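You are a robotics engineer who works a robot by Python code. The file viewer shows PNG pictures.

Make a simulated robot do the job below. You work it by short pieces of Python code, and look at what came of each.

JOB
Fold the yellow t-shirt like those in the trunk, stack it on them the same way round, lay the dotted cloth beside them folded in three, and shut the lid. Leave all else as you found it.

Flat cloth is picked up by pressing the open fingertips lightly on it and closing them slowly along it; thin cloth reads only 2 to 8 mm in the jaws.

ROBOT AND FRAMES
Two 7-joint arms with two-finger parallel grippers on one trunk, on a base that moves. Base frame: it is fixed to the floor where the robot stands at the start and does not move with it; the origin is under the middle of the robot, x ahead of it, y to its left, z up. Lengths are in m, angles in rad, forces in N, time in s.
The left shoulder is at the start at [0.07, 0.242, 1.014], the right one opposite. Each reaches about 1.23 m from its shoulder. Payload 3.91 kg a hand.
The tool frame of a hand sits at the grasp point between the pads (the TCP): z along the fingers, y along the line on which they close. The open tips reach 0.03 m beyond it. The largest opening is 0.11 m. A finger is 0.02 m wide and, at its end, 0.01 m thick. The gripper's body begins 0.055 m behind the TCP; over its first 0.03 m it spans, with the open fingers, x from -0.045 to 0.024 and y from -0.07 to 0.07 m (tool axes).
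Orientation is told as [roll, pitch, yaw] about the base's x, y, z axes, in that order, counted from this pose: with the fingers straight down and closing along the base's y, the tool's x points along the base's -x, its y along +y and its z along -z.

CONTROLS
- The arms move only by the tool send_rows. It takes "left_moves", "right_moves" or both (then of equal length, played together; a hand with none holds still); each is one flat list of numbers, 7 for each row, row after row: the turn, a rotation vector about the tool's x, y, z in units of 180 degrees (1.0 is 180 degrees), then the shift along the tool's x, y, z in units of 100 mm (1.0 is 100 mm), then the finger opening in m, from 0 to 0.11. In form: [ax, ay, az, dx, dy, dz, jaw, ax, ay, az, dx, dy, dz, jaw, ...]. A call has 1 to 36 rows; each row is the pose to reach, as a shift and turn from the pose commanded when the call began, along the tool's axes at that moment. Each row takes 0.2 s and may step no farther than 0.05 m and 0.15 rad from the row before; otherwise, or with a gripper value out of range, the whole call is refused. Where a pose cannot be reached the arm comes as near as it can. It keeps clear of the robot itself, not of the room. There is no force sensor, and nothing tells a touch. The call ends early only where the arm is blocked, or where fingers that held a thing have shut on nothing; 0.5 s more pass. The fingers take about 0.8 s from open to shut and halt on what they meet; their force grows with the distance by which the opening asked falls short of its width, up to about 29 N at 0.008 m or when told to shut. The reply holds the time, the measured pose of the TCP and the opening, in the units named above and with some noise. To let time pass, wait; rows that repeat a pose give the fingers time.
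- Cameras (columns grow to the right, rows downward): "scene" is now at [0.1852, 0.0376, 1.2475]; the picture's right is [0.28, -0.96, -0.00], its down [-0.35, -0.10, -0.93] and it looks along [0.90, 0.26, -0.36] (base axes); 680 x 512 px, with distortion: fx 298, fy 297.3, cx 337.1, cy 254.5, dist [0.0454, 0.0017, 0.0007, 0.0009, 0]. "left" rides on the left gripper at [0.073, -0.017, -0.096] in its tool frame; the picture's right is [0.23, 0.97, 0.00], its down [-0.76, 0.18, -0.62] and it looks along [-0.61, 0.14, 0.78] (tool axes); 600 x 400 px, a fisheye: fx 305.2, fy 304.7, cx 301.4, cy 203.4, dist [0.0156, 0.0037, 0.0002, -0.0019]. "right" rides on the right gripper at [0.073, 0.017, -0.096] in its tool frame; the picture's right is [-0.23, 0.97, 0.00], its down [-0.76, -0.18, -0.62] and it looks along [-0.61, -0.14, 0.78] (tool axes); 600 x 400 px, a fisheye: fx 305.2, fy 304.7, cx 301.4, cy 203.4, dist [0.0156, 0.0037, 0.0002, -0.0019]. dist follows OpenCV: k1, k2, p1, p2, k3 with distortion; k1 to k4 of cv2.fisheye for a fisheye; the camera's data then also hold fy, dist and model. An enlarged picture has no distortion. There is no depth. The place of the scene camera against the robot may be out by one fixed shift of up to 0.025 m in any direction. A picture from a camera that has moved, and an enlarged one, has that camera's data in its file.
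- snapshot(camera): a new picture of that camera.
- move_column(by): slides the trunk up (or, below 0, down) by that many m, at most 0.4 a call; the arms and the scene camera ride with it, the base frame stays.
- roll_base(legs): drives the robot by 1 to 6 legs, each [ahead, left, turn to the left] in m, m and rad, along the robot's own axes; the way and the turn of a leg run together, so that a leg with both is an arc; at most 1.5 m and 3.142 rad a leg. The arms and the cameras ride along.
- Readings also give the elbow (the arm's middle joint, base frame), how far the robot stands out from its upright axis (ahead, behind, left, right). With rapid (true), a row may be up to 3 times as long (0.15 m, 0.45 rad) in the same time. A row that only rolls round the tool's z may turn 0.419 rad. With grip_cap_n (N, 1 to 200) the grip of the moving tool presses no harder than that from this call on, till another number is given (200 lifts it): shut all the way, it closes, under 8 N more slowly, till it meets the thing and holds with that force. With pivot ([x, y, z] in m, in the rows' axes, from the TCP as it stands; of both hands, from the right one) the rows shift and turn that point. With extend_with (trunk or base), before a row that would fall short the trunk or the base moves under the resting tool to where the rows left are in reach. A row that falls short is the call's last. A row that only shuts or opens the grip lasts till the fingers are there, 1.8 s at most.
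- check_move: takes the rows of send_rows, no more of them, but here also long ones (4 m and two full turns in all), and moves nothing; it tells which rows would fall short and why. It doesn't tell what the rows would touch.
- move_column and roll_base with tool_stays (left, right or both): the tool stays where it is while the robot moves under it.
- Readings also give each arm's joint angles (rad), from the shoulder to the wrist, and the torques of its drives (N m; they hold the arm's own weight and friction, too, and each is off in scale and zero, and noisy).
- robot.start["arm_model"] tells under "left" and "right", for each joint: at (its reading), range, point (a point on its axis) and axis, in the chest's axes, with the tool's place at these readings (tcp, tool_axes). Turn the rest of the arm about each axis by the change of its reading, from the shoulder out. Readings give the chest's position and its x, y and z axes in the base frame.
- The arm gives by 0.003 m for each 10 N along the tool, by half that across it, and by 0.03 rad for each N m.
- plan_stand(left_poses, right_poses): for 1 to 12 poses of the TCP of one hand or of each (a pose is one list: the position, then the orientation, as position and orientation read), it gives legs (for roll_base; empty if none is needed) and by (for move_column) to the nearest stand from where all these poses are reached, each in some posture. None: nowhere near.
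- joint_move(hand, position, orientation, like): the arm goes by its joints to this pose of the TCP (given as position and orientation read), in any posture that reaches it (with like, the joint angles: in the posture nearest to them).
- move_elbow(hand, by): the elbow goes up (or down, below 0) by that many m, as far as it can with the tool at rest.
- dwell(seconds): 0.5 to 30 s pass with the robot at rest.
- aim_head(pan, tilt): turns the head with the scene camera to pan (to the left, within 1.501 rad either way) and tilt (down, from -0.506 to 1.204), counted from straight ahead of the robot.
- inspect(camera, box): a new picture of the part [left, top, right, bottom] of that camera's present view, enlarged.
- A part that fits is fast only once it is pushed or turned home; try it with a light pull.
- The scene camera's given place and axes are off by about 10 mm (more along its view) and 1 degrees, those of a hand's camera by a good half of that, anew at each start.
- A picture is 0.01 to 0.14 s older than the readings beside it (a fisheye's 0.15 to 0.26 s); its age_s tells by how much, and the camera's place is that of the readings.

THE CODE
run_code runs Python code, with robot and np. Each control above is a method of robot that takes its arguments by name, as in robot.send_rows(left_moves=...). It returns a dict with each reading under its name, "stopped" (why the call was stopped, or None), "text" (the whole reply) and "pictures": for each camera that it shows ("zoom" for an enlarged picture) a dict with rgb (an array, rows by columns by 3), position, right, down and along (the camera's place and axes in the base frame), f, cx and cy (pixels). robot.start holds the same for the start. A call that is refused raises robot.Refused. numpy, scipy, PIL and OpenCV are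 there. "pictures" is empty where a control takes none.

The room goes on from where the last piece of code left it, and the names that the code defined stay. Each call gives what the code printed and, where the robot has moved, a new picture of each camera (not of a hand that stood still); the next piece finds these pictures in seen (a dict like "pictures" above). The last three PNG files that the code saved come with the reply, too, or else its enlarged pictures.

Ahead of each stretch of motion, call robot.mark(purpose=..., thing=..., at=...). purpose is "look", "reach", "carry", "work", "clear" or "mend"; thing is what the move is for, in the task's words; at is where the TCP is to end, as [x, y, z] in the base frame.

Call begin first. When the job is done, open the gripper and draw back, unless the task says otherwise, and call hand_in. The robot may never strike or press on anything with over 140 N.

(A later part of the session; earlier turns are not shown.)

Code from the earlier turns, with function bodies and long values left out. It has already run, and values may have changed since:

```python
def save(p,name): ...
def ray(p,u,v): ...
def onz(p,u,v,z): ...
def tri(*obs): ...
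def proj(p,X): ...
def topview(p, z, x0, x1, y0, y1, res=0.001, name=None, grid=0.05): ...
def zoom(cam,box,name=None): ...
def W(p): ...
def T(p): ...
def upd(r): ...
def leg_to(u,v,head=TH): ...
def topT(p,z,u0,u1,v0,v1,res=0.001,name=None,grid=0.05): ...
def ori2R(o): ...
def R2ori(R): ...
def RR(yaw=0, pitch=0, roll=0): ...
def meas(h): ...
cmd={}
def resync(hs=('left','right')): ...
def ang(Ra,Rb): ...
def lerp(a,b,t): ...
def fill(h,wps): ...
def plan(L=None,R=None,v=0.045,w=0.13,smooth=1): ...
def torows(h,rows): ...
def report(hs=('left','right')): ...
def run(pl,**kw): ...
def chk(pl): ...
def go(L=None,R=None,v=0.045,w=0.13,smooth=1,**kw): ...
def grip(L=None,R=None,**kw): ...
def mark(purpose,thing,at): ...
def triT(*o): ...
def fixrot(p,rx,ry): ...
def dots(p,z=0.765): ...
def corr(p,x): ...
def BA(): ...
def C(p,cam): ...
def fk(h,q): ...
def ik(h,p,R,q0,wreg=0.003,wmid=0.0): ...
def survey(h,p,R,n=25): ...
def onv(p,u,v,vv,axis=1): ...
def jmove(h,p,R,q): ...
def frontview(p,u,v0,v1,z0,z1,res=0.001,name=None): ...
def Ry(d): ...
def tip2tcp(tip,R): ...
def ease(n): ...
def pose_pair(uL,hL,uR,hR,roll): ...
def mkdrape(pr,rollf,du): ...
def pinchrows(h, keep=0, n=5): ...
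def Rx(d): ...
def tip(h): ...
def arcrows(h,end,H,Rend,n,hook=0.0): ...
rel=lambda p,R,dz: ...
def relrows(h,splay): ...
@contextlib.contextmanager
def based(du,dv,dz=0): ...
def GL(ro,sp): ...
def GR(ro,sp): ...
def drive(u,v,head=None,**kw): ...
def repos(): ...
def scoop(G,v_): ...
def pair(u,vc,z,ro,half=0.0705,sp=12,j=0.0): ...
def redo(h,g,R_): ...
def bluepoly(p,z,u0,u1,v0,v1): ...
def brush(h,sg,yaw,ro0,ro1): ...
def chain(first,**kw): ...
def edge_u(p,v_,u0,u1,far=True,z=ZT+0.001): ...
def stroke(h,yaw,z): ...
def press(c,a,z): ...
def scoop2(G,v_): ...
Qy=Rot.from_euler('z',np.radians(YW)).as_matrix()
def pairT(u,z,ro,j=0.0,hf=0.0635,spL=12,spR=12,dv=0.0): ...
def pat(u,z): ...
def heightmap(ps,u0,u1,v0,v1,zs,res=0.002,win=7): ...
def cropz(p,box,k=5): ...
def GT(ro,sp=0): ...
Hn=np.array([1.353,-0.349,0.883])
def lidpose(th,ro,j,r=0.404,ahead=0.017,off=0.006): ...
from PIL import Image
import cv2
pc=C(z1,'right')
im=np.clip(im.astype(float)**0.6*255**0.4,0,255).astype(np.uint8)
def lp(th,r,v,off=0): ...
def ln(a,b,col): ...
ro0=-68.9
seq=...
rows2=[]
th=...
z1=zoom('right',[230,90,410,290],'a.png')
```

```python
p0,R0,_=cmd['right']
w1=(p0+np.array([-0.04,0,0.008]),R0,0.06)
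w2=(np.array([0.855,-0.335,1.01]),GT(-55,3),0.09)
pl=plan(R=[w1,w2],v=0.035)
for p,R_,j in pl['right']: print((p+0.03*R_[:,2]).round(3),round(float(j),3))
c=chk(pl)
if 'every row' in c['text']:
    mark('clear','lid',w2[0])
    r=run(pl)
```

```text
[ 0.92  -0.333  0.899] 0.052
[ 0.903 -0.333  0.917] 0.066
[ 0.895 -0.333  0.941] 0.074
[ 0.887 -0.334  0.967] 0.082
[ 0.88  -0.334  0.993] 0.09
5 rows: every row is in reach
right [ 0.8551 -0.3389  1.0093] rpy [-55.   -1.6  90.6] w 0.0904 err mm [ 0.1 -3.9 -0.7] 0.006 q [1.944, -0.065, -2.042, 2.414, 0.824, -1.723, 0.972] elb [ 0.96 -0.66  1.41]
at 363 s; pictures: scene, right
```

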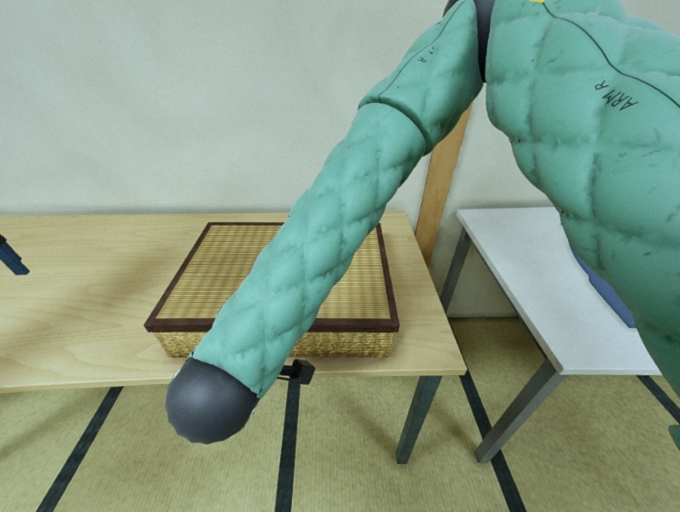

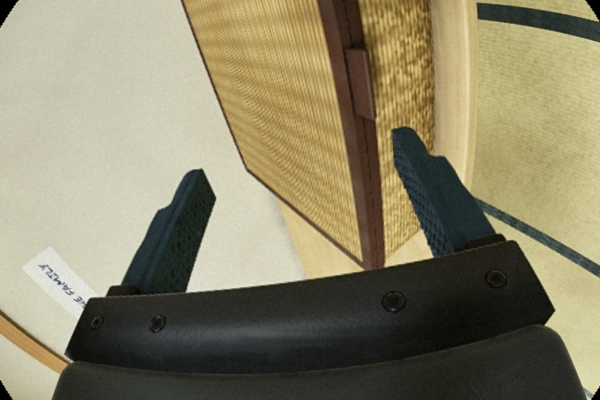

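```python
z1=zoom('right',[260,0,460,280],'a.png')
z2=zoom('scene',[130,280,420,380],'b.png')
r=robot.snapshot(camera='left'); save(r['pictures']['left'],'c.png')
print(r['text'][:1500])
```

```text
taken
at 363 s; pictures: a.png, b.png, c.png
```

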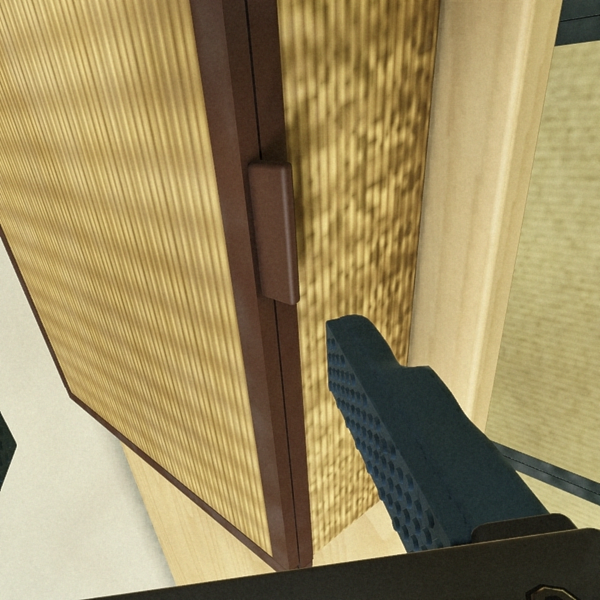

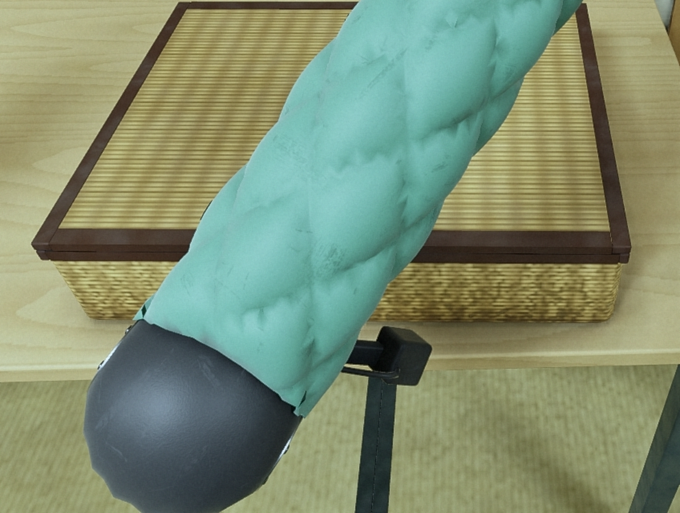

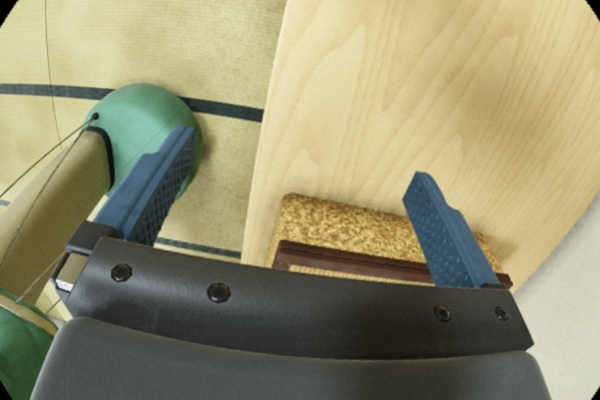

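Request:
hand_in()

```text
Handed in.
```

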